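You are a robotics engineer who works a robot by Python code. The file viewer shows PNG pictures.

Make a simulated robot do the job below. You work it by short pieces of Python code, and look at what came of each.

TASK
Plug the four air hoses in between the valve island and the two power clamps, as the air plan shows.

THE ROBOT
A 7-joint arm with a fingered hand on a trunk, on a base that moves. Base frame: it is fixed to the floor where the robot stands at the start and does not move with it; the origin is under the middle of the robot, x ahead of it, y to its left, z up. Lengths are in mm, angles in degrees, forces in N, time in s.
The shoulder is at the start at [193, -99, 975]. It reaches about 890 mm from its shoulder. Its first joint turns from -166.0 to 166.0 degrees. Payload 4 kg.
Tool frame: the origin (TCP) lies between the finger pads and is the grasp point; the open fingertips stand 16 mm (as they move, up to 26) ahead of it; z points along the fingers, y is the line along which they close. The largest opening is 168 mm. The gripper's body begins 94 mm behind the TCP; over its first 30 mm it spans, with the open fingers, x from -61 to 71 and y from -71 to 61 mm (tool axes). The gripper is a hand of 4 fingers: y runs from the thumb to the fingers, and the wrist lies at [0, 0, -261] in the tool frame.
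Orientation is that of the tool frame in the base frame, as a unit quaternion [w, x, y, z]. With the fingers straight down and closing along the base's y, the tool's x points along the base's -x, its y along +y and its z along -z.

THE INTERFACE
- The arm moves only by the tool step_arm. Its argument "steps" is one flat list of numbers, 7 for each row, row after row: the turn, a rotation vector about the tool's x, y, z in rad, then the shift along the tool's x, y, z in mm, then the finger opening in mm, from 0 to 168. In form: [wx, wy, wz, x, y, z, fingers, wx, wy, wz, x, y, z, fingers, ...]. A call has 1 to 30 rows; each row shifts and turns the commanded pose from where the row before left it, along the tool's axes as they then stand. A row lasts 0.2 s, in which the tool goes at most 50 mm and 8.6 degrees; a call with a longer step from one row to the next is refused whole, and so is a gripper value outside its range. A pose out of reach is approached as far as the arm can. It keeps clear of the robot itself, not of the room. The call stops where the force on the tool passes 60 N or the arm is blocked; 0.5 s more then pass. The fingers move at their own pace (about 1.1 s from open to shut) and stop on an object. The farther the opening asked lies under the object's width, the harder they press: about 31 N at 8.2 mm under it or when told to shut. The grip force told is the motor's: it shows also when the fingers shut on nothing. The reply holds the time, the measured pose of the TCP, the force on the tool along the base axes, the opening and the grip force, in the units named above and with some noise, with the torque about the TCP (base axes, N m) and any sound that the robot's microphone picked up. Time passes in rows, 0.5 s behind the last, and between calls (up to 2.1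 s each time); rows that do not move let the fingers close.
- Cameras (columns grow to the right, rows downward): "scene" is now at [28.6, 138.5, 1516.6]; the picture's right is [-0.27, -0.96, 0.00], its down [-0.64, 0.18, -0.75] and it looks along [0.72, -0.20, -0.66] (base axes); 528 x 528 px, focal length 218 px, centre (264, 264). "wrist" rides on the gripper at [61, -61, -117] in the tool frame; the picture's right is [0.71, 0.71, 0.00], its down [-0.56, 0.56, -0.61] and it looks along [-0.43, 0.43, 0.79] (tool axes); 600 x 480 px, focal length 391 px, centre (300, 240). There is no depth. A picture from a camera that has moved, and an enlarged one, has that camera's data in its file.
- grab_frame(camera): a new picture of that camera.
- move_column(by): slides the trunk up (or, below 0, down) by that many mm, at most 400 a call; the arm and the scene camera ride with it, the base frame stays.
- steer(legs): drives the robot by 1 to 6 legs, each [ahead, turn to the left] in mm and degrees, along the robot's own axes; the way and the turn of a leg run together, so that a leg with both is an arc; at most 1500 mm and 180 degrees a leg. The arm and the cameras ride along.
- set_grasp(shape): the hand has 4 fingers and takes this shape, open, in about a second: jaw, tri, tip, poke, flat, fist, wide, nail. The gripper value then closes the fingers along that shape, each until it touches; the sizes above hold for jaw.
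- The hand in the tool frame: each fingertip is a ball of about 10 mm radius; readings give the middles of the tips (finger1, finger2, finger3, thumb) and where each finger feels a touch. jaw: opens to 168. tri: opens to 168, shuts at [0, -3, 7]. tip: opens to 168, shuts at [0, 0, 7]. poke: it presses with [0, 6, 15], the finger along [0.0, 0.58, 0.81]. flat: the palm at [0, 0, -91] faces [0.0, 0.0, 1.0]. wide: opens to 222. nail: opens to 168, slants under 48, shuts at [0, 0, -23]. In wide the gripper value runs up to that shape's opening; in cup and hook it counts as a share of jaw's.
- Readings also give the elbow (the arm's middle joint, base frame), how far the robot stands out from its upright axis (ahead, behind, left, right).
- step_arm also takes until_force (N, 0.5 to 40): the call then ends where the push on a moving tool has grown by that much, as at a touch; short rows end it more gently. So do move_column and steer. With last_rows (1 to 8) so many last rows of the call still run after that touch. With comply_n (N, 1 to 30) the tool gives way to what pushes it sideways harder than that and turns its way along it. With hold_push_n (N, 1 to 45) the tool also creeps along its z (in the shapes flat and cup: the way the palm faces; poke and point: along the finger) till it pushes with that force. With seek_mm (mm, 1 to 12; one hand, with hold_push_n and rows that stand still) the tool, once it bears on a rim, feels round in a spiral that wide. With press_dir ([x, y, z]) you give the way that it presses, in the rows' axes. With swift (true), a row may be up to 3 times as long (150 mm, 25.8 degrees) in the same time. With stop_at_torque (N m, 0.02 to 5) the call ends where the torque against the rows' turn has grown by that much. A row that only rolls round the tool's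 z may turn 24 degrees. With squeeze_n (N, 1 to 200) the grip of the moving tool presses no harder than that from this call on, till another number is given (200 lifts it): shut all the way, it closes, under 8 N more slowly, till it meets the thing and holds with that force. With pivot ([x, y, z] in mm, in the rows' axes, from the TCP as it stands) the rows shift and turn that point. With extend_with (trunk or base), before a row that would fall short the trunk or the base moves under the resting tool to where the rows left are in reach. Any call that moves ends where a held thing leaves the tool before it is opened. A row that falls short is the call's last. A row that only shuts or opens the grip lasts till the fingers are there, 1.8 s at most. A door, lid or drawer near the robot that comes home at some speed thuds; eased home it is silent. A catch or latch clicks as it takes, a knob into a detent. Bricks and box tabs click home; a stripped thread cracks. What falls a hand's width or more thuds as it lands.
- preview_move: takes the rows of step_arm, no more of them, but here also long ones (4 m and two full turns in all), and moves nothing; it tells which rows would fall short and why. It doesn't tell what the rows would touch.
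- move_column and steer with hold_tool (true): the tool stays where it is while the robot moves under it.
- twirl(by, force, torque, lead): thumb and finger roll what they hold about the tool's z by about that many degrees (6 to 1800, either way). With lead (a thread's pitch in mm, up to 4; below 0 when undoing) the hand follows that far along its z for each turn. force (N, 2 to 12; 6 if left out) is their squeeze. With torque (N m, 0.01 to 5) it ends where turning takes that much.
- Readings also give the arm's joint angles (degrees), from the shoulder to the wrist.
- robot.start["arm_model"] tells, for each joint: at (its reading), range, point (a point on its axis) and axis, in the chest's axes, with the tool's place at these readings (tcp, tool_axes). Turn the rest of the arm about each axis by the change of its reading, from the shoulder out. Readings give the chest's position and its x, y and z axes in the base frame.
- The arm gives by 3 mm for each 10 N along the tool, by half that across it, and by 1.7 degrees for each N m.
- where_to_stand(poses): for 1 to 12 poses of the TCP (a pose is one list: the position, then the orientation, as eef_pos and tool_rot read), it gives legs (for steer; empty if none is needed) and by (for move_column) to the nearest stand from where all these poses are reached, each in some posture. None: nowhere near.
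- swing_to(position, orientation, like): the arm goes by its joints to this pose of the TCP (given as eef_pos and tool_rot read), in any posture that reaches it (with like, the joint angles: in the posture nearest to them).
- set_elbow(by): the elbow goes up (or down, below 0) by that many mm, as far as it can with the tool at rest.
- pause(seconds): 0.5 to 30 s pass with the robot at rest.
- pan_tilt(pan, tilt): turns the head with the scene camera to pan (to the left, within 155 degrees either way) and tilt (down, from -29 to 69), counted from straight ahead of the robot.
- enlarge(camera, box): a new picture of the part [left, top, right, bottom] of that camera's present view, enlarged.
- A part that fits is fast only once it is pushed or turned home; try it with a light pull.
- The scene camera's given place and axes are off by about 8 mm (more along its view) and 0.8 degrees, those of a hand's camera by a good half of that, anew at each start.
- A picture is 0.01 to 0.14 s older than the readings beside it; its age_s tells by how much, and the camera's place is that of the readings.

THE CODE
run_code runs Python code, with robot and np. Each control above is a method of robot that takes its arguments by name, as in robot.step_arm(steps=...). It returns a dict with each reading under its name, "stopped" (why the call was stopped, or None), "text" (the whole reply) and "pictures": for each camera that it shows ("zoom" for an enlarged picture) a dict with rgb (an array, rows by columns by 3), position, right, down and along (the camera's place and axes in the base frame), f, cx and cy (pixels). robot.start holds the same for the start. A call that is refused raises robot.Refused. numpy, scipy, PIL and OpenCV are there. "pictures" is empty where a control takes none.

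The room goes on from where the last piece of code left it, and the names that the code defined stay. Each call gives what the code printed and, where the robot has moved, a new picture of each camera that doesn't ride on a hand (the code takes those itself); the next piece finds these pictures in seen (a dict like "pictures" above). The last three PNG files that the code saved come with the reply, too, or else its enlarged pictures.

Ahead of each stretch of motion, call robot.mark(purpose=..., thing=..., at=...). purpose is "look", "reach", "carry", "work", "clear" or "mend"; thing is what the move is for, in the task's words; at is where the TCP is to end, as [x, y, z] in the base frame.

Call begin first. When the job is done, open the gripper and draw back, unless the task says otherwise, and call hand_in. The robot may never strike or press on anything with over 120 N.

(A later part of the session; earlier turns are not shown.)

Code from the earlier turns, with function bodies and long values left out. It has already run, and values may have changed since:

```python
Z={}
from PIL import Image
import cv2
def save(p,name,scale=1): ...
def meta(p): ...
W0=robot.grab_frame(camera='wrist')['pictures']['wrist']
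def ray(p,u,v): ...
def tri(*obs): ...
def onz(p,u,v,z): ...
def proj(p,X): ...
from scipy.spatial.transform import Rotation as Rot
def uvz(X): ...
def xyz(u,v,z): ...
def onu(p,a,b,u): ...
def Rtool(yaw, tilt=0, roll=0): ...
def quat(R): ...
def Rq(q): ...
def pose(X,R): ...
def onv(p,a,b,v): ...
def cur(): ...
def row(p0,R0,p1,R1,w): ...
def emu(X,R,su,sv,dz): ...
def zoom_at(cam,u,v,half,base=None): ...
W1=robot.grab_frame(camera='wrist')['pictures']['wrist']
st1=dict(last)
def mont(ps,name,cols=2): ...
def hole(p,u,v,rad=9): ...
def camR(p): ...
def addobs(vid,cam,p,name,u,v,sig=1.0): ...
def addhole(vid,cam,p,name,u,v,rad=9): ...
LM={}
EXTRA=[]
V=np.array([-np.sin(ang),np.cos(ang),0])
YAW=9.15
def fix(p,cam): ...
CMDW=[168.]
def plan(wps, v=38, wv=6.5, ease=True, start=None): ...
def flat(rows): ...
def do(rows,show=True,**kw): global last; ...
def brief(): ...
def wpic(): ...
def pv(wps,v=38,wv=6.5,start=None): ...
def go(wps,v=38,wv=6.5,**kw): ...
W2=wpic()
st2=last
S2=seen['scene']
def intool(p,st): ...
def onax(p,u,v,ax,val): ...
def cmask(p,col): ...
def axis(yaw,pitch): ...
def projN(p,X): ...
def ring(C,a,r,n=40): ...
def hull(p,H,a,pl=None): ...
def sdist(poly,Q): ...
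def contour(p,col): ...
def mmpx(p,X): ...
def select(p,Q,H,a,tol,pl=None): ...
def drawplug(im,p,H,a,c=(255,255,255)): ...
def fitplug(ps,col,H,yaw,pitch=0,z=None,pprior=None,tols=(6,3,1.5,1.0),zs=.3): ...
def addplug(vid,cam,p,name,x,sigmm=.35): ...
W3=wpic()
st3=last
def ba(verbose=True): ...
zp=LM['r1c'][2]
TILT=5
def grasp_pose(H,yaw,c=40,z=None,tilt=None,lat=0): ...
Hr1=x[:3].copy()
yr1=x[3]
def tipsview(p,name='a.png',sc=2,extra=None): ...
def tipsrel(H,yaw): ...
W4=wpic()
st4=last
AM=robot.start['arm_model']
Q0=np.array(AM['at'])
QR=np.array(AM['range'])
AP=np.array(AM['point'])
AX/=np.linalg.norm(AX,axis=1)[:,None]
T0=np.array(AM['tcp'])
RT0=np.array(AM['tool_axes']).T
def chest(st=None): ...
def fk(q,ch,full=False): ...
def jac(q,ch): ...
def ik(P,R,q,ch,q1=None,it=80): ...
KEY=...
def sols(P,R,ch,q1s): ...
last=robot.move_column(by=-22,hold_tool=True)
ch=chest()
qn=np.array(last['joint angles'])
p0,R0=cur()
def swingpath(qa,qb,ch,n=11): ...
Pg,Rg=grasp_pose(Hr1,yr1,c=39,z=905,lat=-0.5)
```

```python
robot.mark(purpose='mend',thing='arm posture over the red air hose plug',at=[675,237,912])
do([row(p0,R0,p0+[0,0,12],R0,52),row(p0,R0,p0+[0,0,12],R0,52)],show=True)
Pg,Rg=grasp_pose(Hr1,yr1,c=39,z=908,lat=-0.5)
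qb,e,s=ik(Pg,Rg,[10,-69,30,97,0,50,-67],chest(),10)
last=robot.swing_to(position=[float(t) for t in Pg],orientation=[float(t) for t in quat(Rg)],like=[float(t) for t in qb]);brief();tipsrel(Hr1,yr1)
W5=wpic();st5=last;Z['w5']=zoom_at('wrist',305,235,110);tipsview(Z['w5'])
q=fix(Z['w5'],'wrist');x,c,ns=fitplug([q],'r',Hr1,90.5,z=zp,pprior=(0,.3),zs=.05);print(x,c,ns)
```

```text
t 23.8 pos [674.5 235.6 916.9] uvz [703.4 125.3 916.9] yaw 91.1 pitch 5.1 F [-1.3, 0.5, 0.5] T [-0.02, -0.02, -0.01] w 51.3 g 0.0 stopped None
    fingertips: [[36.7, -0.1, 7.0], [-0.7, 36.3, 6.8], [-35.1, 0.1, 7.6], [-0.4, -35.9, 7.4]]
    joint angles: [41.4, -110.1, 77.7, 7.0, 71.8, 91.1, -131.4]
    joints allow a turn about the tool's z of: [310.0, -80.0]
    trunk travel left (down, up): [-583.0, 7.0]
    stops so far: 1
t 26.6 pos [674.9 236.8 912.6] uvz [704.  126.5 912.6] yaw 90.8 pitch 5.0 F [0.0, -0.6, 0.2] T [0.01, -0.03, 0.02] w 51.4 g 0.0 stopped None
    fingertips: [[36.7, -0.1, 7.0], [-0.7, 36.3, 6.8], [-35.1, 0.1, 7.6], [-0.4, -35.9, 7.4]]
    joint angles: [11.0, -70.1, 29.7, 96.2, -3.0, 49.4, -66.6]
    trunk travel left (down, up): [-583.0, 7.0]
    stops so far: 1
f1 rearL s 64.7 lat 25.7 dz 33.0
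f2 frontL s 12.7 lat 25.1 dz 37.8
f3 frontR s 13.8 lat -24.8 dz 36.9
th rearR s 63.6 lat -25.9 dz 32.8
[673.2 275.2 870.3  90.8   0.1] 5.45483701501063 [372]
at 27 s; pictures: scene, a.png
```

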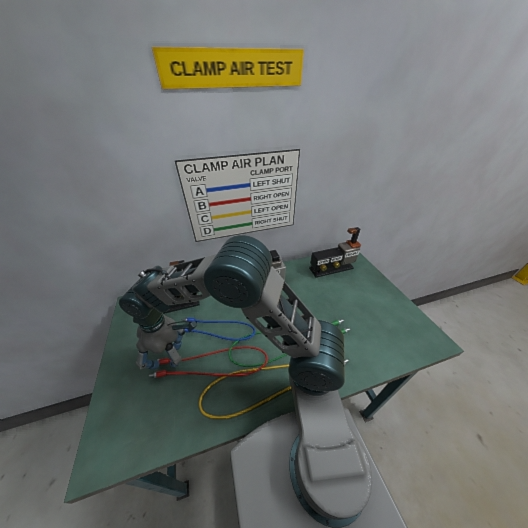

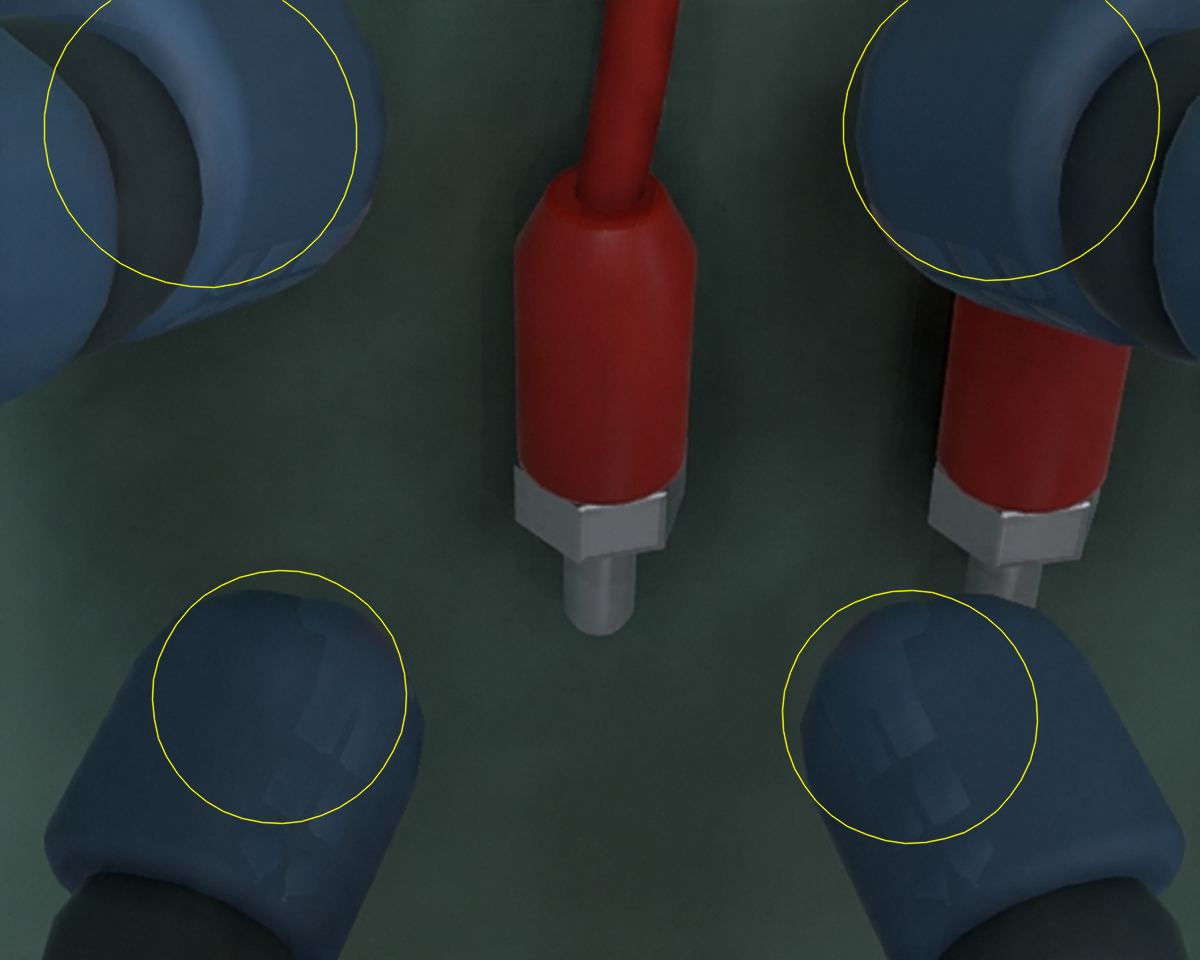

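```python
MT=[intool(W,s) for W,s in((W0,robot.start),(W1,st1),(W2,st2),(W3,st3),(W4,st4),(W5,st5))]
with np.printoptions(precision=3):
    for m in MT: print(m['position'],m['along'],m['right'])
MPOS=np.mean([m['position'] for m in MT],0);MR=Rot.from_matrix([camR(m) for m in MT]).mean().as_matrix();print(MPOS)
def toolcam(p):
    q=dict(p);q['position']=MPOS;q['right'],q['down'],q['along']=MR.T;return fix(q,'wrist')
def worldcam(p,pose=None):
    P,R=pose or cur();q=toolcam(p);q['position']=P+R@q['position']
    for k in('right','down','along'): q[k]=R@q[k]
    return q
def tipsview(p,name='a.png',sc=2,plug=None):
    q=toolcam(p);im=np.ascontiguousarray(p['rgb']).copy()
    if plug is not None: drawplug(im,q,*plug)
    im=cv2.resize(im,None,fx=sc,fy=sc,interpolation=cv2.INTER_CUBIC)
    for t in last['fingertips']:
        X=np.array(t);d=X-q['position'];d/=np.linalg.norm(d)
        cv2.polylines(im,[np.round(projN(q,ring(X,d,10))*sc).astype(np.int32)],True,(255,255,0),1,cv2.LINE_AA)
    Image.fromarray(im).save(name)
x,c,ns=fitplug([worldcam(Z['w5'])],'r',Hr1,90.5,z=zp,pprior=(0,.3),zs=.05);print(x,c,ns);Hr1=x[:3].copy();yr1=x[3]
def grasp_pose(H,yaw,c=40,z=None,tilt=None,lat=0):
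    tilt=TILT if tilt is None else tilt
    R=Rtool(yaw,tilt);a=axis(yaw,0);C=np.array(H,float)-a*c+axis(yaw+90,0)*lat
    if z is not None: C[2]=z
    return C-R[:,2]*7,R     # C: middle of the four tips
robot.mark(purpose='reach',thing='red air hose, first plug',at=[675,237,880])
P,R=grasp_pose(Hr1,yr1,c=39,z=890,lat=-0.5)
rows=plan([(P,R,40)],v=6,ease=False);rows.append([0]*6+[40]);do(rows);tipsrel(Hr1,yr1)
Z['w6']=zoom_at('wrist',305,235,110);tipsview(Z['w6'])
```

```text
[  60.3  -61.7 -116.7] [-0.435  0.433  0.789] [0.707 0.707 0.001]
[  59.43   -59.459 -115.027] [-0.434  0.434  0.79 ] [0.708 0.706 0.   ]
[  60.707  -61.078 -116.276] [-0.434  0.436  0.788] [ 0.707  0.707 -0.002]
[  61.045  -60.858 -117.337] [-0.436  0.434  0.789] [0.706 0.708 0.001]
[  60.846  -60.819 -117.841] [-0.434  0.435  0.789] [ 0.707  0.707 -0.001]
[  62.202  -60.848 -115.294] [-0.436  0.434  0.788] [0.707 0.707 0.001]
[  60.8  -60.8 -116.4]
[673.9 277.  870.3  90.8   0.1] 7.950418920822562 [373]
t 27.7 pos [675.6 238.  895.8] uvz [704.8 127.5 895.8] yaw 90.8 pitch 5.0 F [0.3, -0.2, 0.0] T [-0.05, -0.03, 0.02] w 38.7 g 0.1 stopped None
    fingertips: [[21.7, 0.0, 4.6], [0.1, 22.0, 3.6], [-21.5, 0.3, 4.2], [-0.6, -25.6, 5.3]]
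    joint angles: [11.0, -70.0, 31.5, 96.6, -2.9, 47.2, -66.9]
    joints allow a turn about the tool's z of: [240.0, -100.0]
    trunk travel left (down, up): [-583.0, 7.0]
    stops so far: 1
f1 rearL s 53.9 lat 14.2 dz 19.6
f2 frontL s 23.3 lat 14.5 dz 23.2
f3 frontR s 23.3 lat -16.1 dz 22.7
th rearR s 56.2 lat -19.7 dz 18.7
at 28 s; pictures: scene, a.png
```

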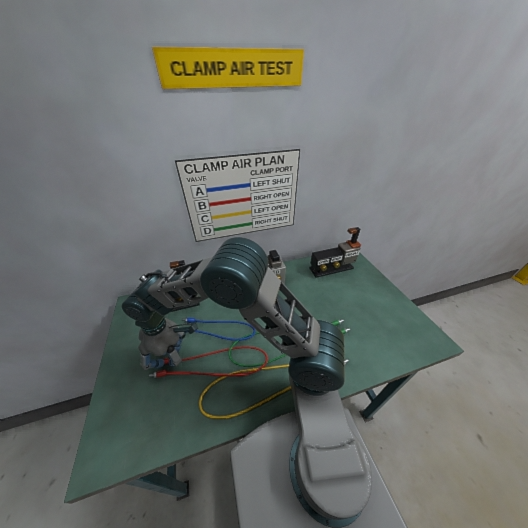

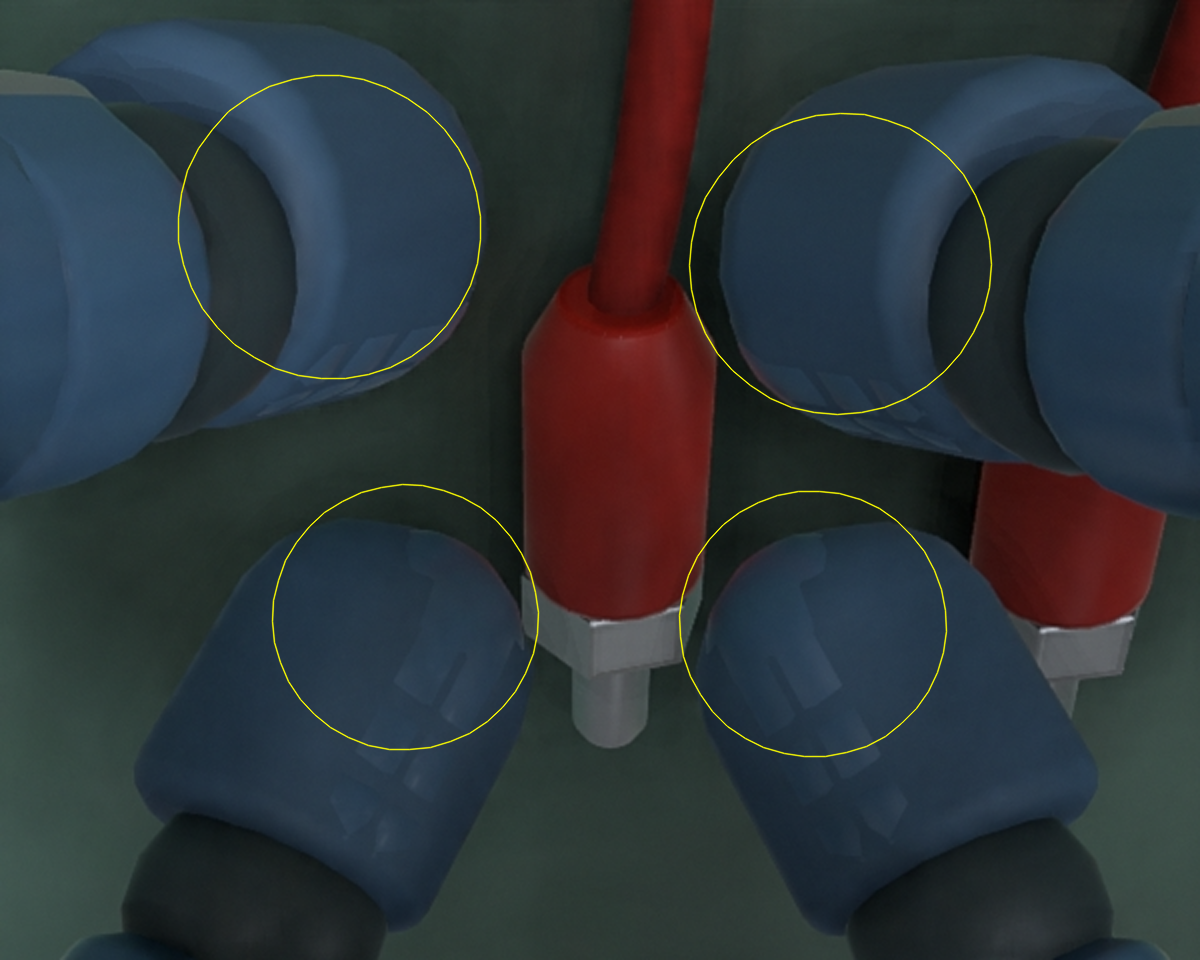

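```python
P,R=grasp_pose(Hr1,yr1,c=39,z=887,lat=-0.5)
p0,R0=cur();do([row(p0,R0,P,R,47),[0]*6+[47]]);tipsrel(Hr1,yr1)
Z['w6']=zoom_at('wrist',305,235,110);tipsview(Z['w6'])
```

```text
t 28.3 pos [675.2 237.7 893. ] uvz [704.4 127.3 893. ] yaw 90.8 pitch 5.0 F [-0.7, 0.4, -0.3] T [0.0, -0.01, 0.03] w 48.4 g 0.1 stopped None
    fingertips: [[32.7, 0.5, 6.4], [0.5, 33.8, 6.0], [-32.3, 0.0, 7.2], [0.2, -33.1, 5.6]]
    joint angles: [10.9, -70.1, 31.7, 96.8, -2.9, 46.8, -66.8]
    joints allow a turn about the tool's z of: [240.0, -100.0]
    trunk travel left (down, up): [-583.0, 7.0]
    stops so far: 1
f1 rearL s 61.5 lat 22.7 dz 14.3
f2 frontL s 15.3 lat 23.5 dz 18.7
f3 frontR s 15.9 lat -23.6 dz 17.6
th rearR s 62.3 lat -24.0 dz 15.1
at 28 s; pictures: scene, a.png
```

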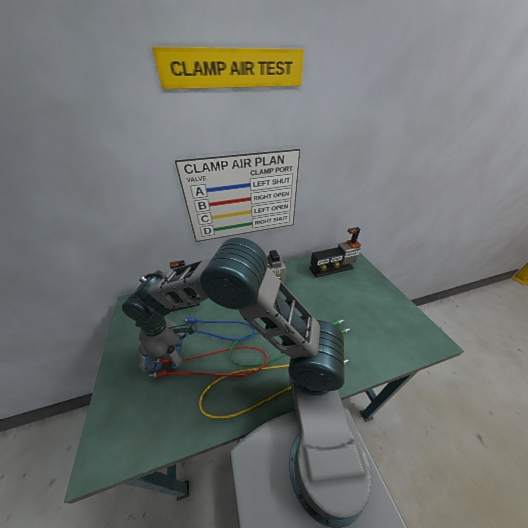

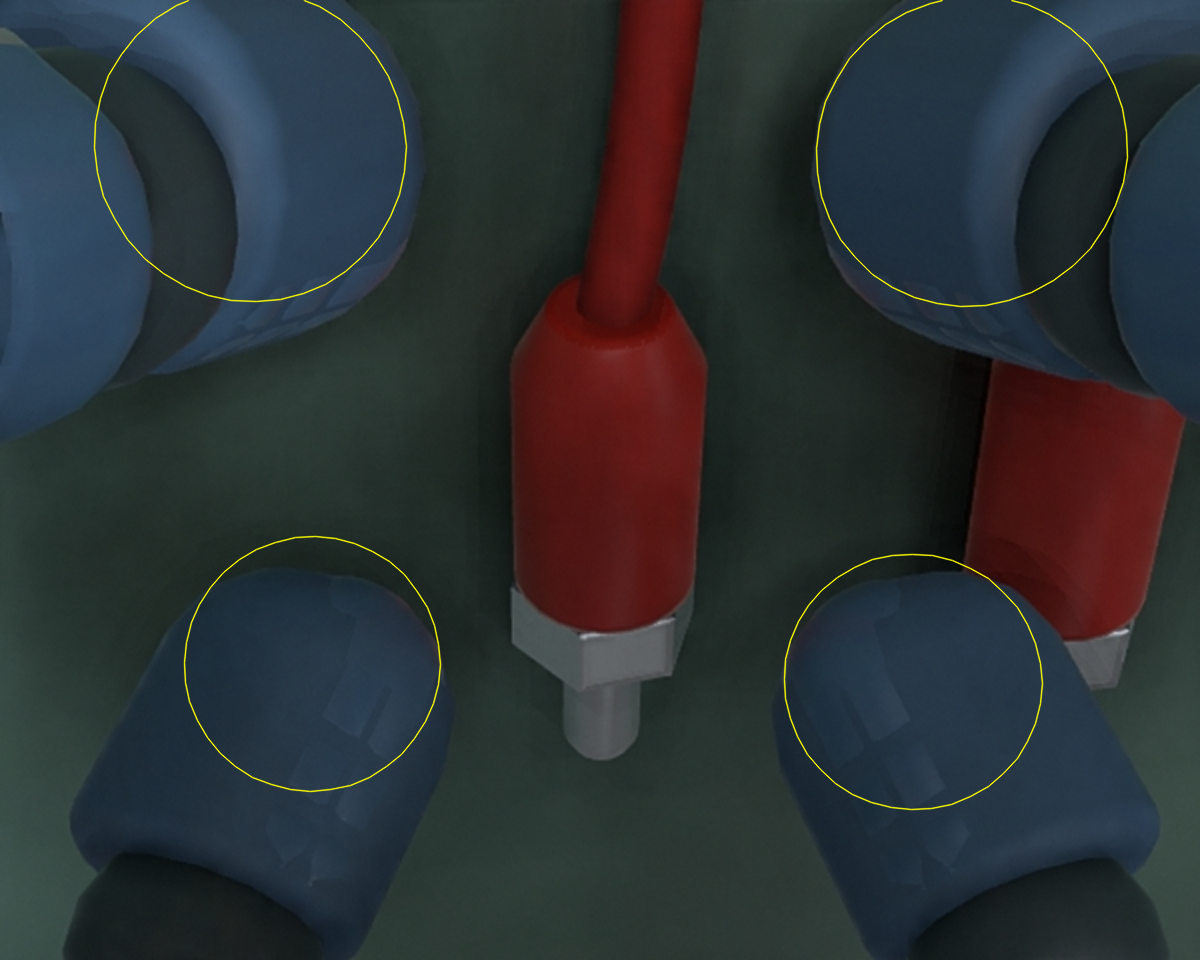

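```python
def rows_to(pts,R,w,start=None):
    pp,RR=start or cur();rows=[]
    for P in pts: rows.append(row(pp,RR,np.array(P,float),R,w));pp,RR=np.array(P,float),R
    return rows
P,R=grasp_pose(Hr1,yr1,c=39,z=886,lat=-3)
pts=[P,P-[0,0,3],P-[0,0,6]]+[P-[0,0,6+1.0*k] for k in range(1,13)]
do(rows_to(pts,R,47),until_force=3);tipsrel(Hr1,yr1)
Z['w6']=zoom_at('wrist',305,255,130);tipsview(Z['w6'])
```

```text
t 31.4 pos [677.1 236.7 879.7] uvz [706.1 126.  879.7] yaw 91.0 pitch 5.0 F [-0.8, 0.0, 1.3] T [-0.05, 0.05, 0.0] w 48.4 g 0.1 stopped stopped in row 13: the force on the tool changed by as much as was asked; the commanded pose now lies on the row's line, as far along as the tool got
    fingertips: [[32.8, -0.3, 7.3], [0.5, 33.8, 6.0], [-32.3, 0.0, 7.2], [0.2, -33.1, 5.6]]
    touch: [[33.6, -5.8, 18.0], -, -, -]
    joint angles: [11.0, -70.1, 33.3, 97.4, -2.6, 44.7, -67.2]
    joints allow a turn about the tool's z of: [240.0, -100.0]
    trunk travel left (down, up): [-584.0, 6.0]
    stops so far: 1
    stopped in row 13: the force on the tool changed by as much as was asked; the commanded pose now lies on the row's line, as far along as the tool got
f1 rearL s 63.1 lat 20.3 dz 0.0
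f2 frontL s 16.4 lat 21.7 dz 5.4
f3 frontR s 16.9 lat -25.4 dz 4.3
th rearR s 63.3 lat -26.0 dz 1.9
at 31 s; pictures: scene, a.png
```

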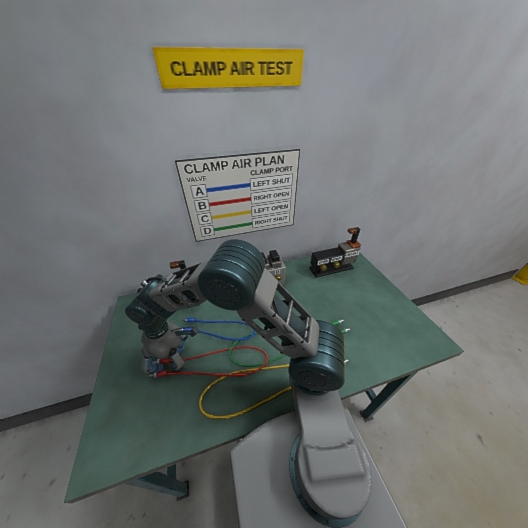

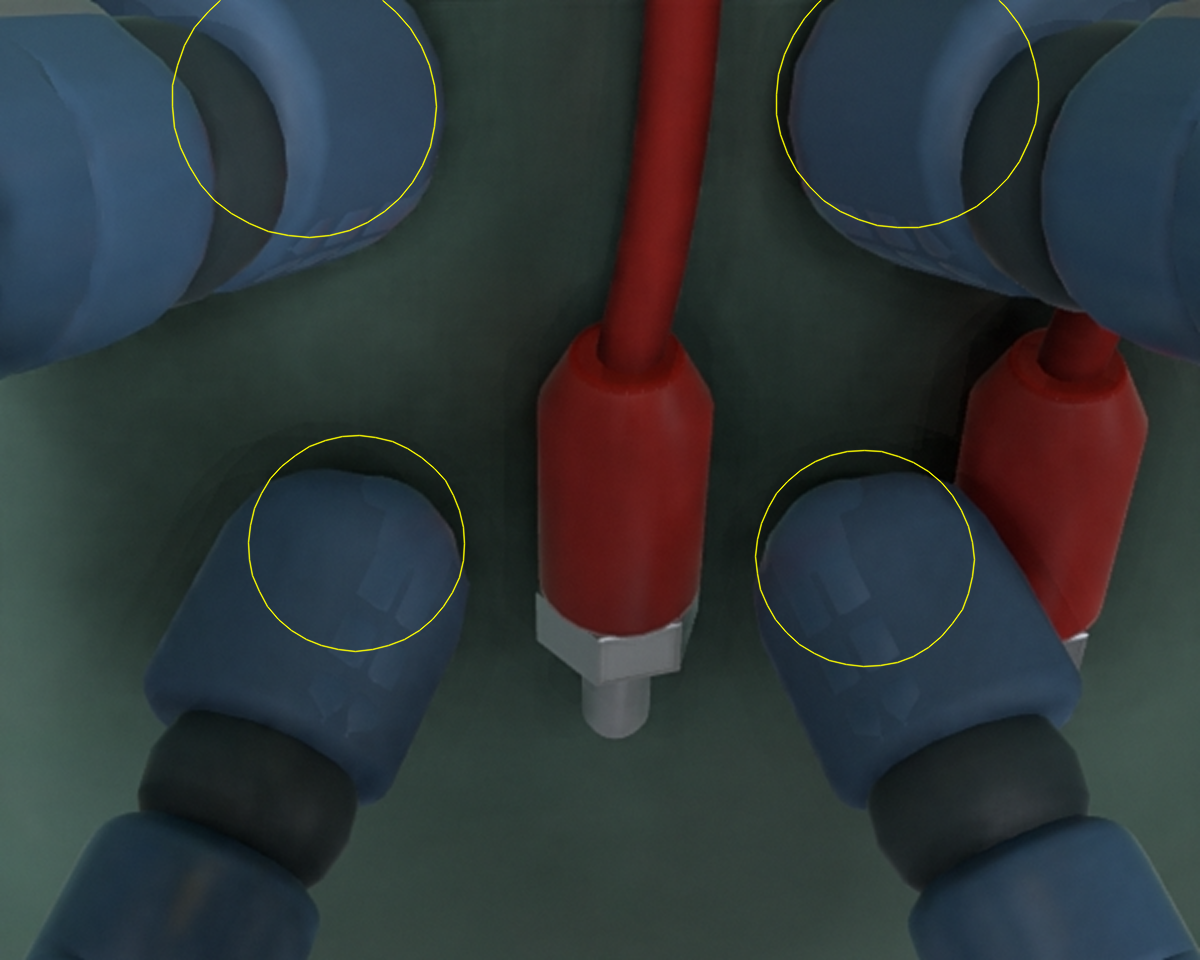

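```python
robot.mark(purpose='reach',thing='red air hose, first plug',at=[675,237,876])
p0,R0=cur();l=axis(yr1+90,0)
rows=[row(p0,R0,p0+l*1-[0,0,1.5],R0,41),row(p0,R0,p0+l*1-[0,0,1.5],R0,34),row(p0,R0,p0-[0,0,.5],R0,24),[0]*6+[0],[0]*6+[0]]
do(rows);Hr1[2]=868;tipsrel(Hr1,yr1)
Z['w6']=zoom_at('wrist',305,255,130);tipsview(Z['w6'])
```

```text
t 42.4 pos [675.1 235.4 878.3] uvz [703.9 125.1 878.3] yaw 90.9 pitch 5.2 F [-0.4, -0.1, 3.1] T [0.01, -0.05, 0.03] w 33.0 g 30.9 stopped None
    mean force: [0.04, -0.14, 3.91]
    fingertips: [[2.7, 0.5, -5.5], [0.0, 17.2, 1.4], [-16.3, 0.0, 2.3], [-0.2, -11.9, -0.6]]
    touch: [-, [-5.7, 16.2, 11.4], [-14.7, 5.1, 11.8], -]
    joint angles: [11.2, -69.9, 33.4, 97.5, -3.4, 44.4, -66.9]
    joints allow a turn about the tool's z of: [240.0, -100.0]
    trunk travel left (down, up): [-584.0, 6.0]
    stops so far: 1
f1 rearL s 43.7 lat 1.6 dz 15.6
f2 frontL s 29.4 lat 11.6 dz 10.1
f3 frontR s 29.9 lat -12.1 dz 9.0
th rearR s 49.9 lat -9.2 dz 10.1
at 43 s; pictures: scene, a.png
```

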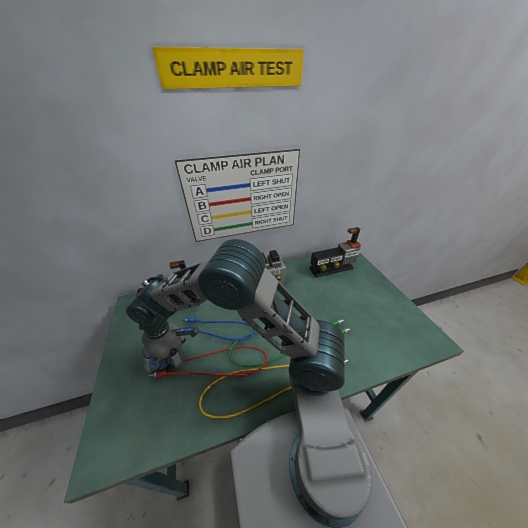

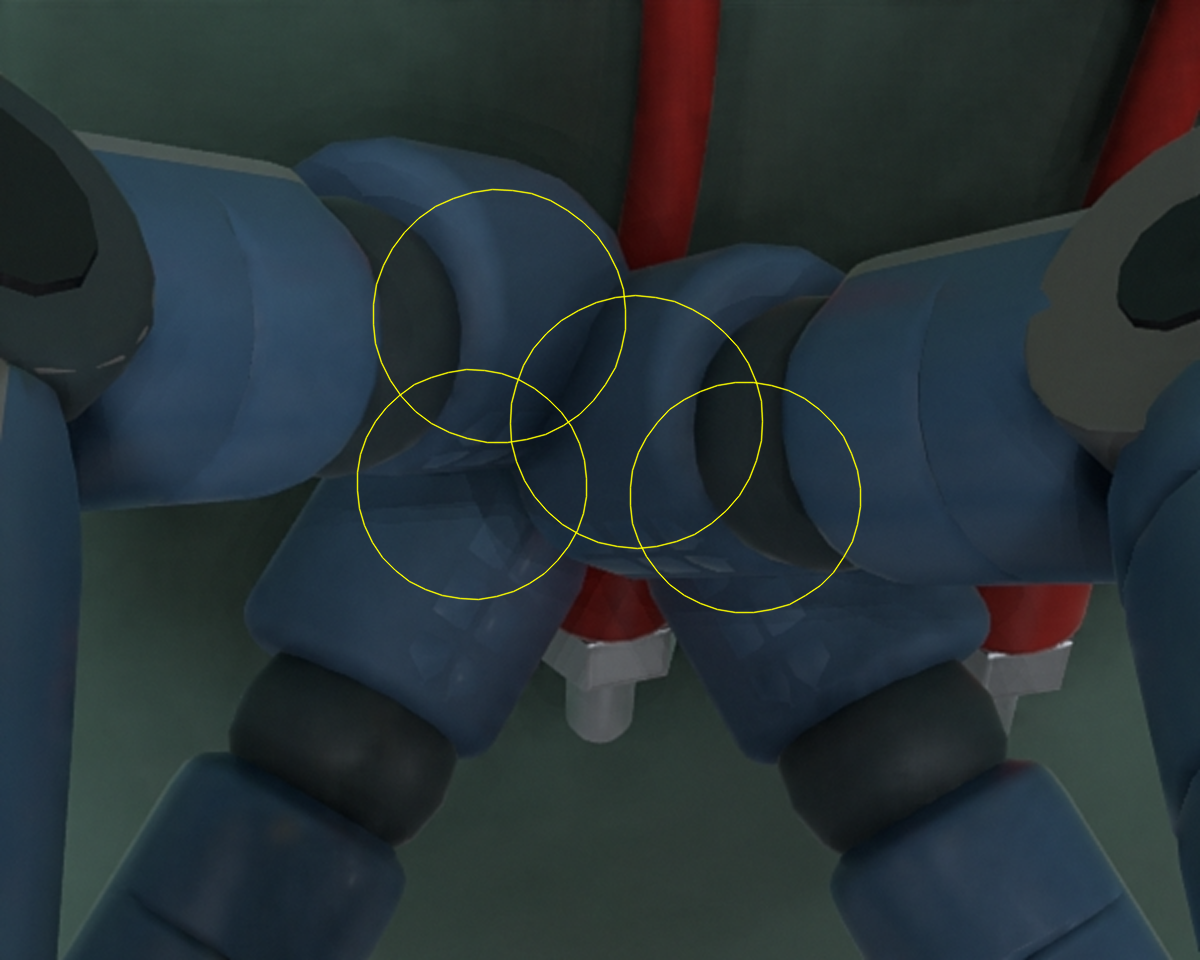

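```python
robot.mark(purpose='mend',thing='grip on the red air hose plug',at=[675,240,925])
p0,R0=cur()
do([row(p0,R0,p0+[0,0,3],R0,47),row(p0,R0,p0+[0,0,15],R0,47),row(p0,R0,p0+[0,0,28],R0,47)],show=False)
last=robot.set_grasp(shape='tip');CMDW[0]=168;brief()
W7=wpic();save(W7,'a.png',1.5)
p0,R0=cur()
Z['s7']=zoom_at('scene',*proj(fix(S2,'scene'),p0+[0,0,40]),55);save(Z['s7'],'b.png',1.6)
```

```text
t 45.1 pos [673.7 236.5 921.8] uvz [702.7 126.4 921.8] yaw 90.8 pitch 5.1 F [-0.4, -0.9, 0.1] T [0.02, 0.0, -0.01] w 167.9 g 0.1 stopped None
    fingertips: [[114.8, -0.2, -5.0], [0.0, 92.7, 7.8], [-120.7, -0.1, -10.1], [0.1, -92.8, 7.6]]
    joint angles: [10.2, -69.0, 28.2, 96.1, -3.7, 51.2, -66.3]
    trunk travel left (down, up): [-584.0, 6.0]
    stops so far: 1
at 45 s; pictures: scene, a.png, b.png
```

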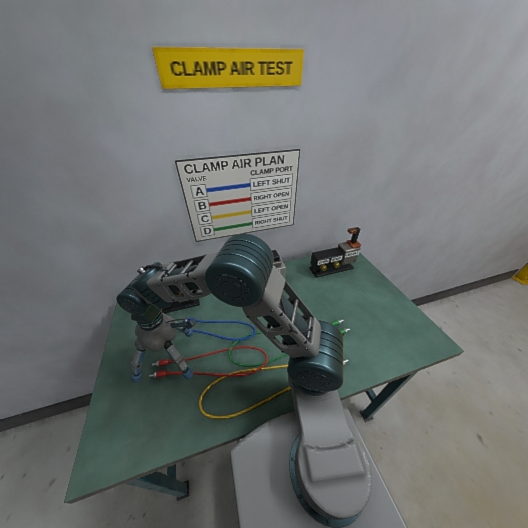

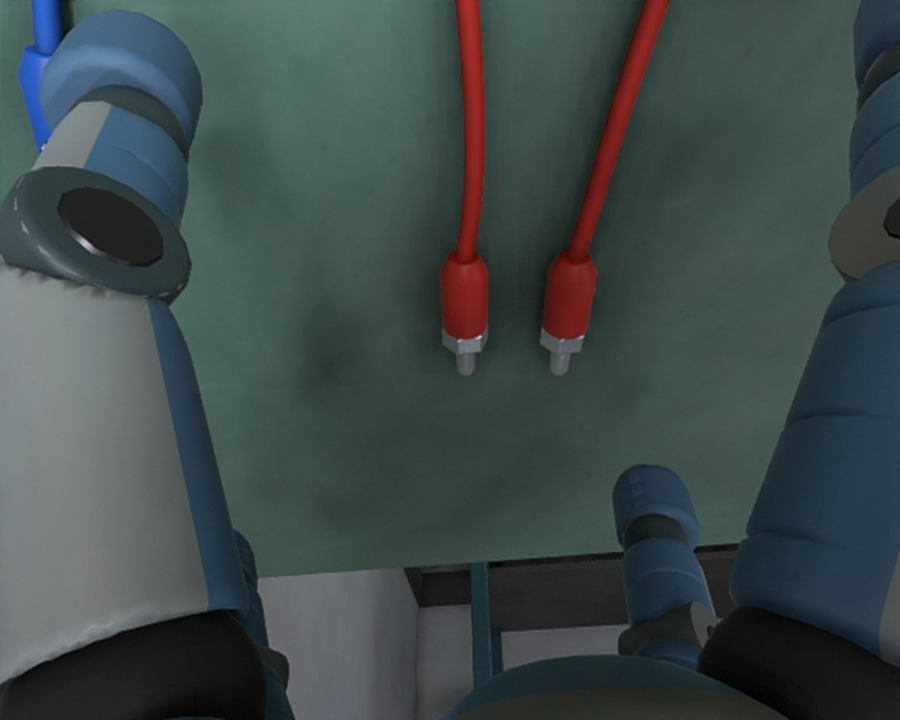

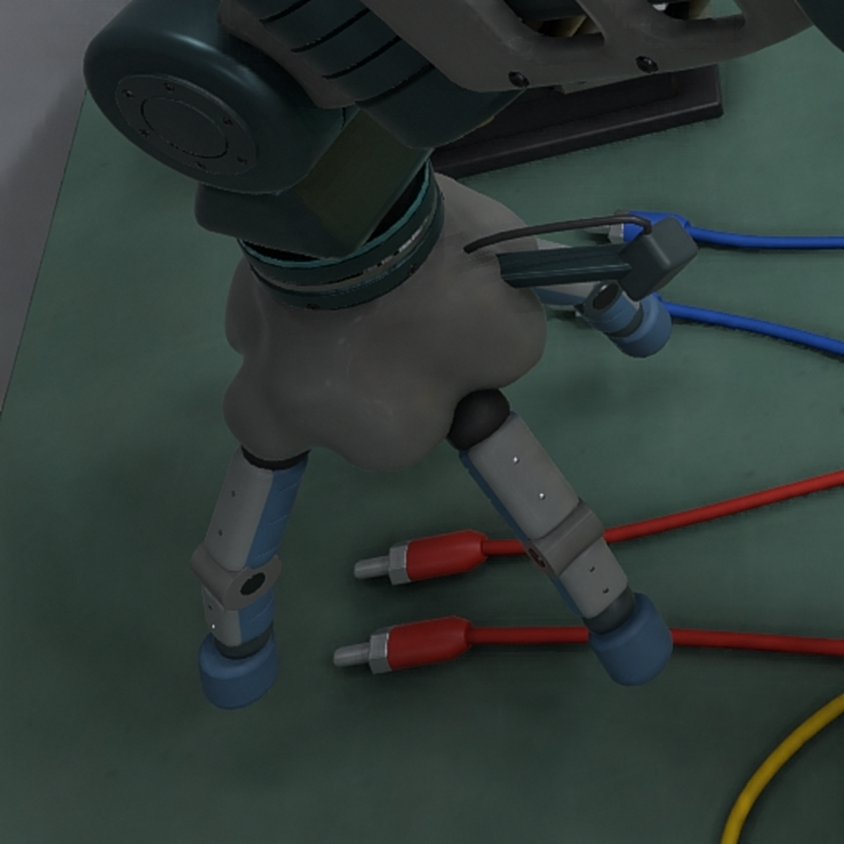

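```python
EXTRA.append(lambda lm:[(lm['r1c'][2]-868)/.7])
addplug('w5','wrist',Z['w5'],'r1c',fitplug([fix(Z['w5'],'wrist')],'r',Hr1,90.5,z=870.3,pprior=(0,.3),zs=.05)[0])
addplug('w4','wrist',Z['w4'],'r1c',fitplug([fix(Z['w4'],'wrist')],'r',Hr1,90.5,z=870.3,pprior=(0,.3),zs=.05)[0])
ba();zp=LM['r1c'][2]
Z['w7']=zoom_at('wrist',345,205,90);q=worldcam(Z['w7']);im=Z['w7']['rgb'].copy()
for H0 in([674,276,zp],[638,276,zp]):
    x,c,ns=fitplug([q],'r',H0,90.5,z=zp,pprior=(0,.3),zs=.05);print(x,c,ns);drawplug(im,q,x[:3],axis(*x[3:]))
    if H0[0]==674: Hr1=x[:3].copy();yr1=x[3]
Image.fromarray(im).save('a.png')
```

```text
cost 9.72467853814793 188
{'scene': array([-0.63,  0.4 ,  1.91,  0.63, -0.25,  0.69]), 'wrist': array([-2.55, -3.67, -1.95,  0.01,  0.08, -0.09])} {'scene': array([2.71, 2.21, 1.59, 0.15, 0.18, 0.14]), 'wrist': array([0.3 , 1.62, 1.64, 0.11, 0.14, 0.17])}
w2 [-0.27 -0.12  0.07  0.   -0.04  0.09]
w3 [ 0.15 -0.12 -0.12  0.01  0.01 -0.01]
w5 [-0.52  0.18  0.02 -0.01 -0.03 -0.  ]
w4 [ 0.55 -0.22 -0.01  0.01  0.03  0.  ]
A [906.6  -5.6 921.8] uvz [ 894.2 -149.7  921.8] sd [1.2 2.4 0.9]
B [915.2 -59.8 921.8] uvz [ 894.1 -204.6  921.8] sd [1.3 2.4 0.9]
C [ 923.9 -114.   921.7] uvz [ 894.  -259.5  921.7] sd [1.5 2.5 1. ]
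D [ 932.5 -168.2  921.7] uvz [ 893.9 -314.3  921.7] sd [1.6 2.5 1. ]
LO [852.5 332.1 921.8] uvz [894.4 192.3 921.8] sd [1.1 2.4 0.9]
LS [862.8 268.1 921.8] uvz [894.5 127.4 921.8] sd [1.1 2.4 0.9]
RO [ 966.1 -377.4  921.8] uvz [ 893.8 -526.2  921.8] sd [2.2 2.7 1. ]
b1c [822.8 187.5 868. ] uvz [842.1  54.3 868. ] sd [1.  2.2 0.8]
b2c [781.3 196.9 868.3] uvz [802.6  70.1 868.3] sd [0.9 2.1 0.8]
r1c [674.2 255.9 868.1] uvz [706.3 145.4 868.1] sd [0.7 1.9 0.7]
r2c [634.8 255.9 868.2] uvz [667.4 151.7 868.2] sd [0.7 1.9 0.8]
[669.5 276.4 868.1  92.9   0. ] 5.238846570816472 [441]
[634.3 276.  868.1  92.2  -0. ] 9.439893982622248 [443]
at 45 s; pictures: a.png
```

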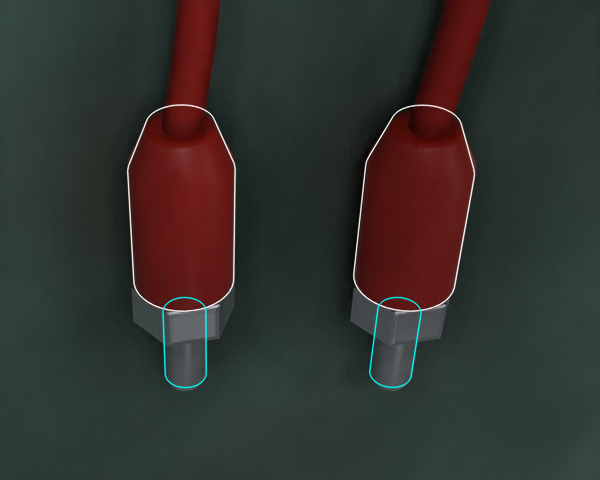

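```python
TILT=0
robot.mark(purpose='reach',thing='red air hose, first plug',at=[674,238,880])
last=robot.set_grasp(shape='jaw');CMDW[0]=168
P,R=grasp_pose(Hr1,yr1,c=38,z=888,lat=-4.3)
p0,R0=cur()
rows=plan([((p0+P)/2+[0,0,6],R,70),(P,R,47)],v=5,ease=False);print(len(rows),[round(r[6]) for r in rows])
do(rows+[[0]*6+[47]]);tipsrel(Hr1,yr1)
Z['w6']=zoom_at('wrist',305,235,130);tipsview(Z['w6'])
```

```text
6 [110, 68, 63, 58, 52, 47]
t 48.0 pos [677.  238.3 895.8] uvz [706.3 127.6 895.8] yaw 92.6 pitch 0.2 F [2.0, -0.2, -0.1] T [0.01, 0.01, -0.02] w 51.8 g 5.3 stopped None
    fingertips: [[37.2, 0.0, 7.4], [0.1, 34.6, 7.8], [-36.4, -0.4, 5.9], [0.2, -35.5, 6.5]]
    joint angles: [6.8, -66.9, 33.4, 93.3, -0.2, 53.1, -69.7]
    joints allow a turn about the tool's z of: [240.0, -100.0]
    trunk travel left (down, up): [-584.0, 6.0]
    stops so far: 1
f1 rearL s 64.6 lat 20.9 dz 20.2
f2 frontL s 13.9 lat 18.9 dz 20.0
f3 frontR s 13.1 lat -31.7 dz 21.9
th rearR s 63.8 lat -30.4 dz 21.1
at 48 s; pictures: scene, a.png
```

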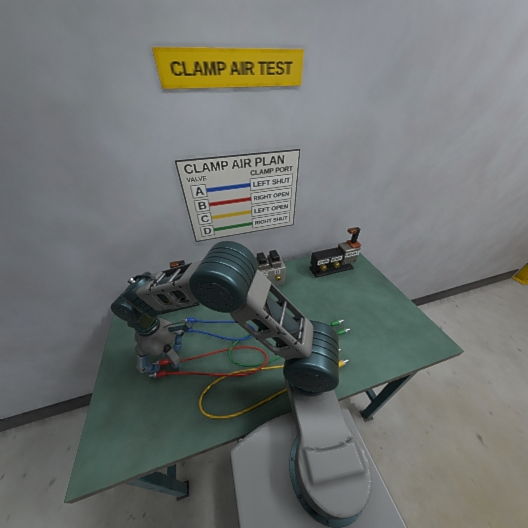

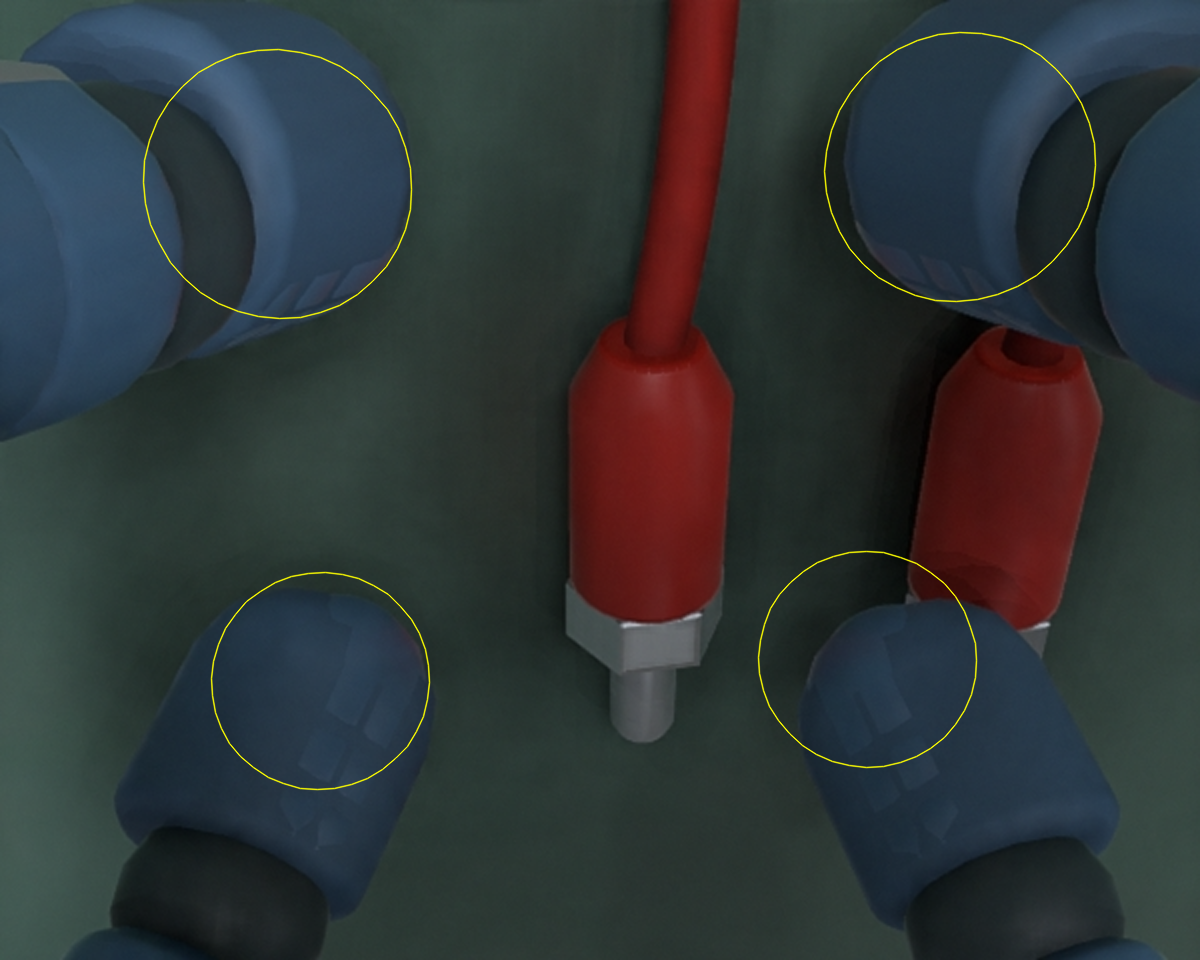

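```python
last=robot.pause(seconds=0.5);brief();tipsrel(Hr1,yr1)
Z['w6']=zoom_at('wrist',305,235,130);tipsview(Z['w6'])
```

```text
t 48.5 pos [676.9 238.3 895.9] uvz [706.2 127.6 895.9] yaw 92.6 pitch 0.4 F [-0.2, 0.4, 0.3] T [-0.01, 0.01, 0.02] w 46.2 g 0.0 stopped None
    mean force: [-0.1, -0.14, -0.11]
    fingertips: [[31.3, -0.8, 6.9], [0.4, 29.4, 6.2], [-31.1, -0.1, 5.0], [-0.3, -30.7, 5.3]]
    joint angles: [6.8, -66.9, 33.4, 93.3, -0.2, 53.1, -69.7]
    trunk travel left (down, up): [-584.0, 6.0]
    stops so far: 1
f1 rearL s 61.0 lat 16.2 dz 20.8
f2 frontL s 17.8 lat 15.5 dz 21.7
f3 frontR s 16.6 lat -27.6 dz 22.9
th rearR s 60.0 lat -27.2 dz 22.4
at 48 s; pictures: scene, a.png
```

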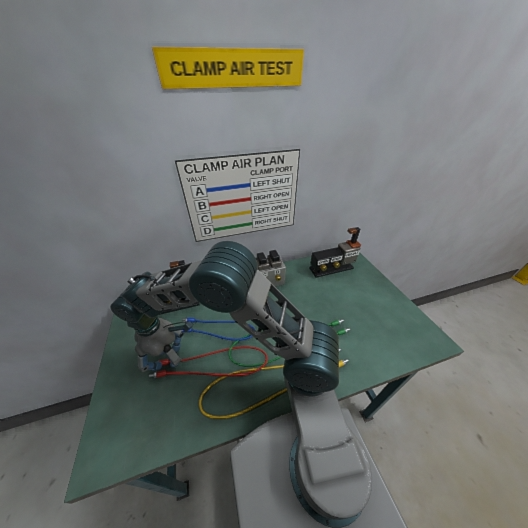

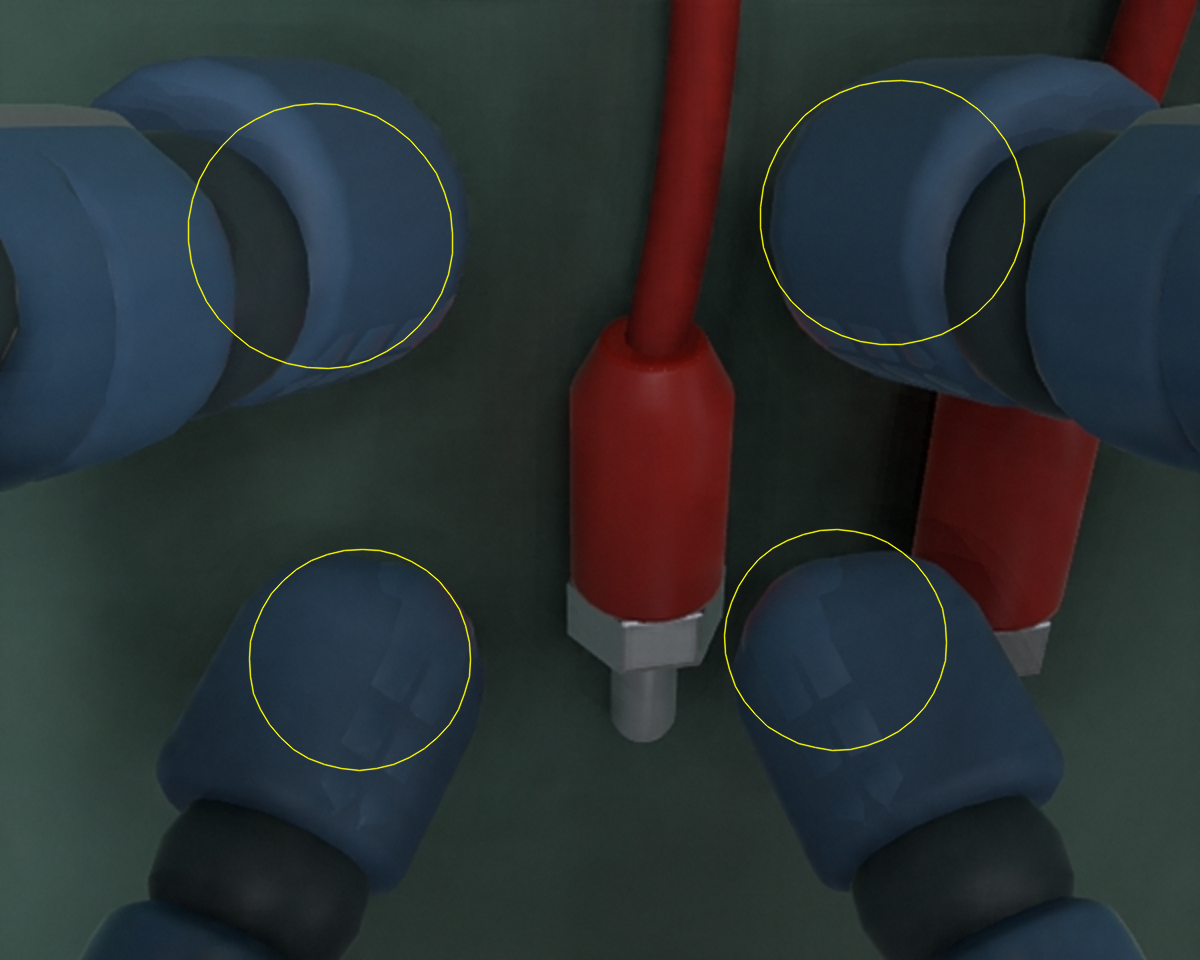

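```python
x,c,ns=fitplug([worldcam(Z['w6'])],'r',Hr1,yr1,z=zp,pprior=(0,.3),zs=.05);print(x,c,ns);Hr1=x[:3].copy();yr1=x[3];tipsrel(Hr1,yr1)
P,R=grasp_pose(Hr1,yr1,c=38,z=885,lat=-3.2)
pts=[P,P-[0,0,4],P-[0,0,7.5],P-[0,0,10]]+[P-[0,0,10+1.0*k] for k in range(1,9)]
do(rows_to(pts,R,47),until_force=4);tipsrel(Hr1,yr1)
Z['w6']=zoom_at('wrist',305,255,130);tipsview(Z['w6'])
```

```text
[670.1 275.8 868.1  93.   -0. ] 7.477568207387979 [335]
f1 rearL s 60.3 lat 16.8 dz 20.8
f2 frontL s 17.2 lat 16.1 dz 21.7
f3 frontR s 16.0 lat -27.0 dz 22.9
th rearR s 59.4 lat -26.7 dz 22.4
t 51.3 pos [674.3 238.3 877.5] uvz [703.6 128.  877.5] yaw 93.2 pitch -0.3 F [0.1, -0.6, -0.1] T [0.03, -0.03, -0.01] w 47.6 g 0.1 stopped stopped in row 12: the force on the tool changed by as much as was asked; the commanded pose now lies on the row's line, as far along as the tool got
    fingertips: [[32.6, -0.2, 5.2], [-0.5, 32.9, 5.6], [-33.1, 0.7, 6.1], [0.3, -33.2, 7.3]]
    touch: [-, -, [-33.3, 2.3, 17.8], [-4.1, -34.3, 18.0]]
    joint angles: [6.6, -66.9, 35.5, 93.8, 0.1, 50.9, -70.2]
    joints allow a turn about the tool's z of: [250.0, -100.0]
    trunk travel left (down, up): [-584.0, 6.0]
    stops so far: 1
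    stopped in row 12: the force on the tool changed by as much as was asked; the commanded pose now lies on the row's line, as far along as the tool got
f1 rearL s 61.0 lat 20.6 dz 4.3
f2 frontL s 14.2 lat 20.7 dz 3.7
f3 frontR s 13.7 lat -25.1 dz 3.2
th rearR s 61.3 lat -25.6 dz 2.2
at 51 s; pictures: scene, a.png
```

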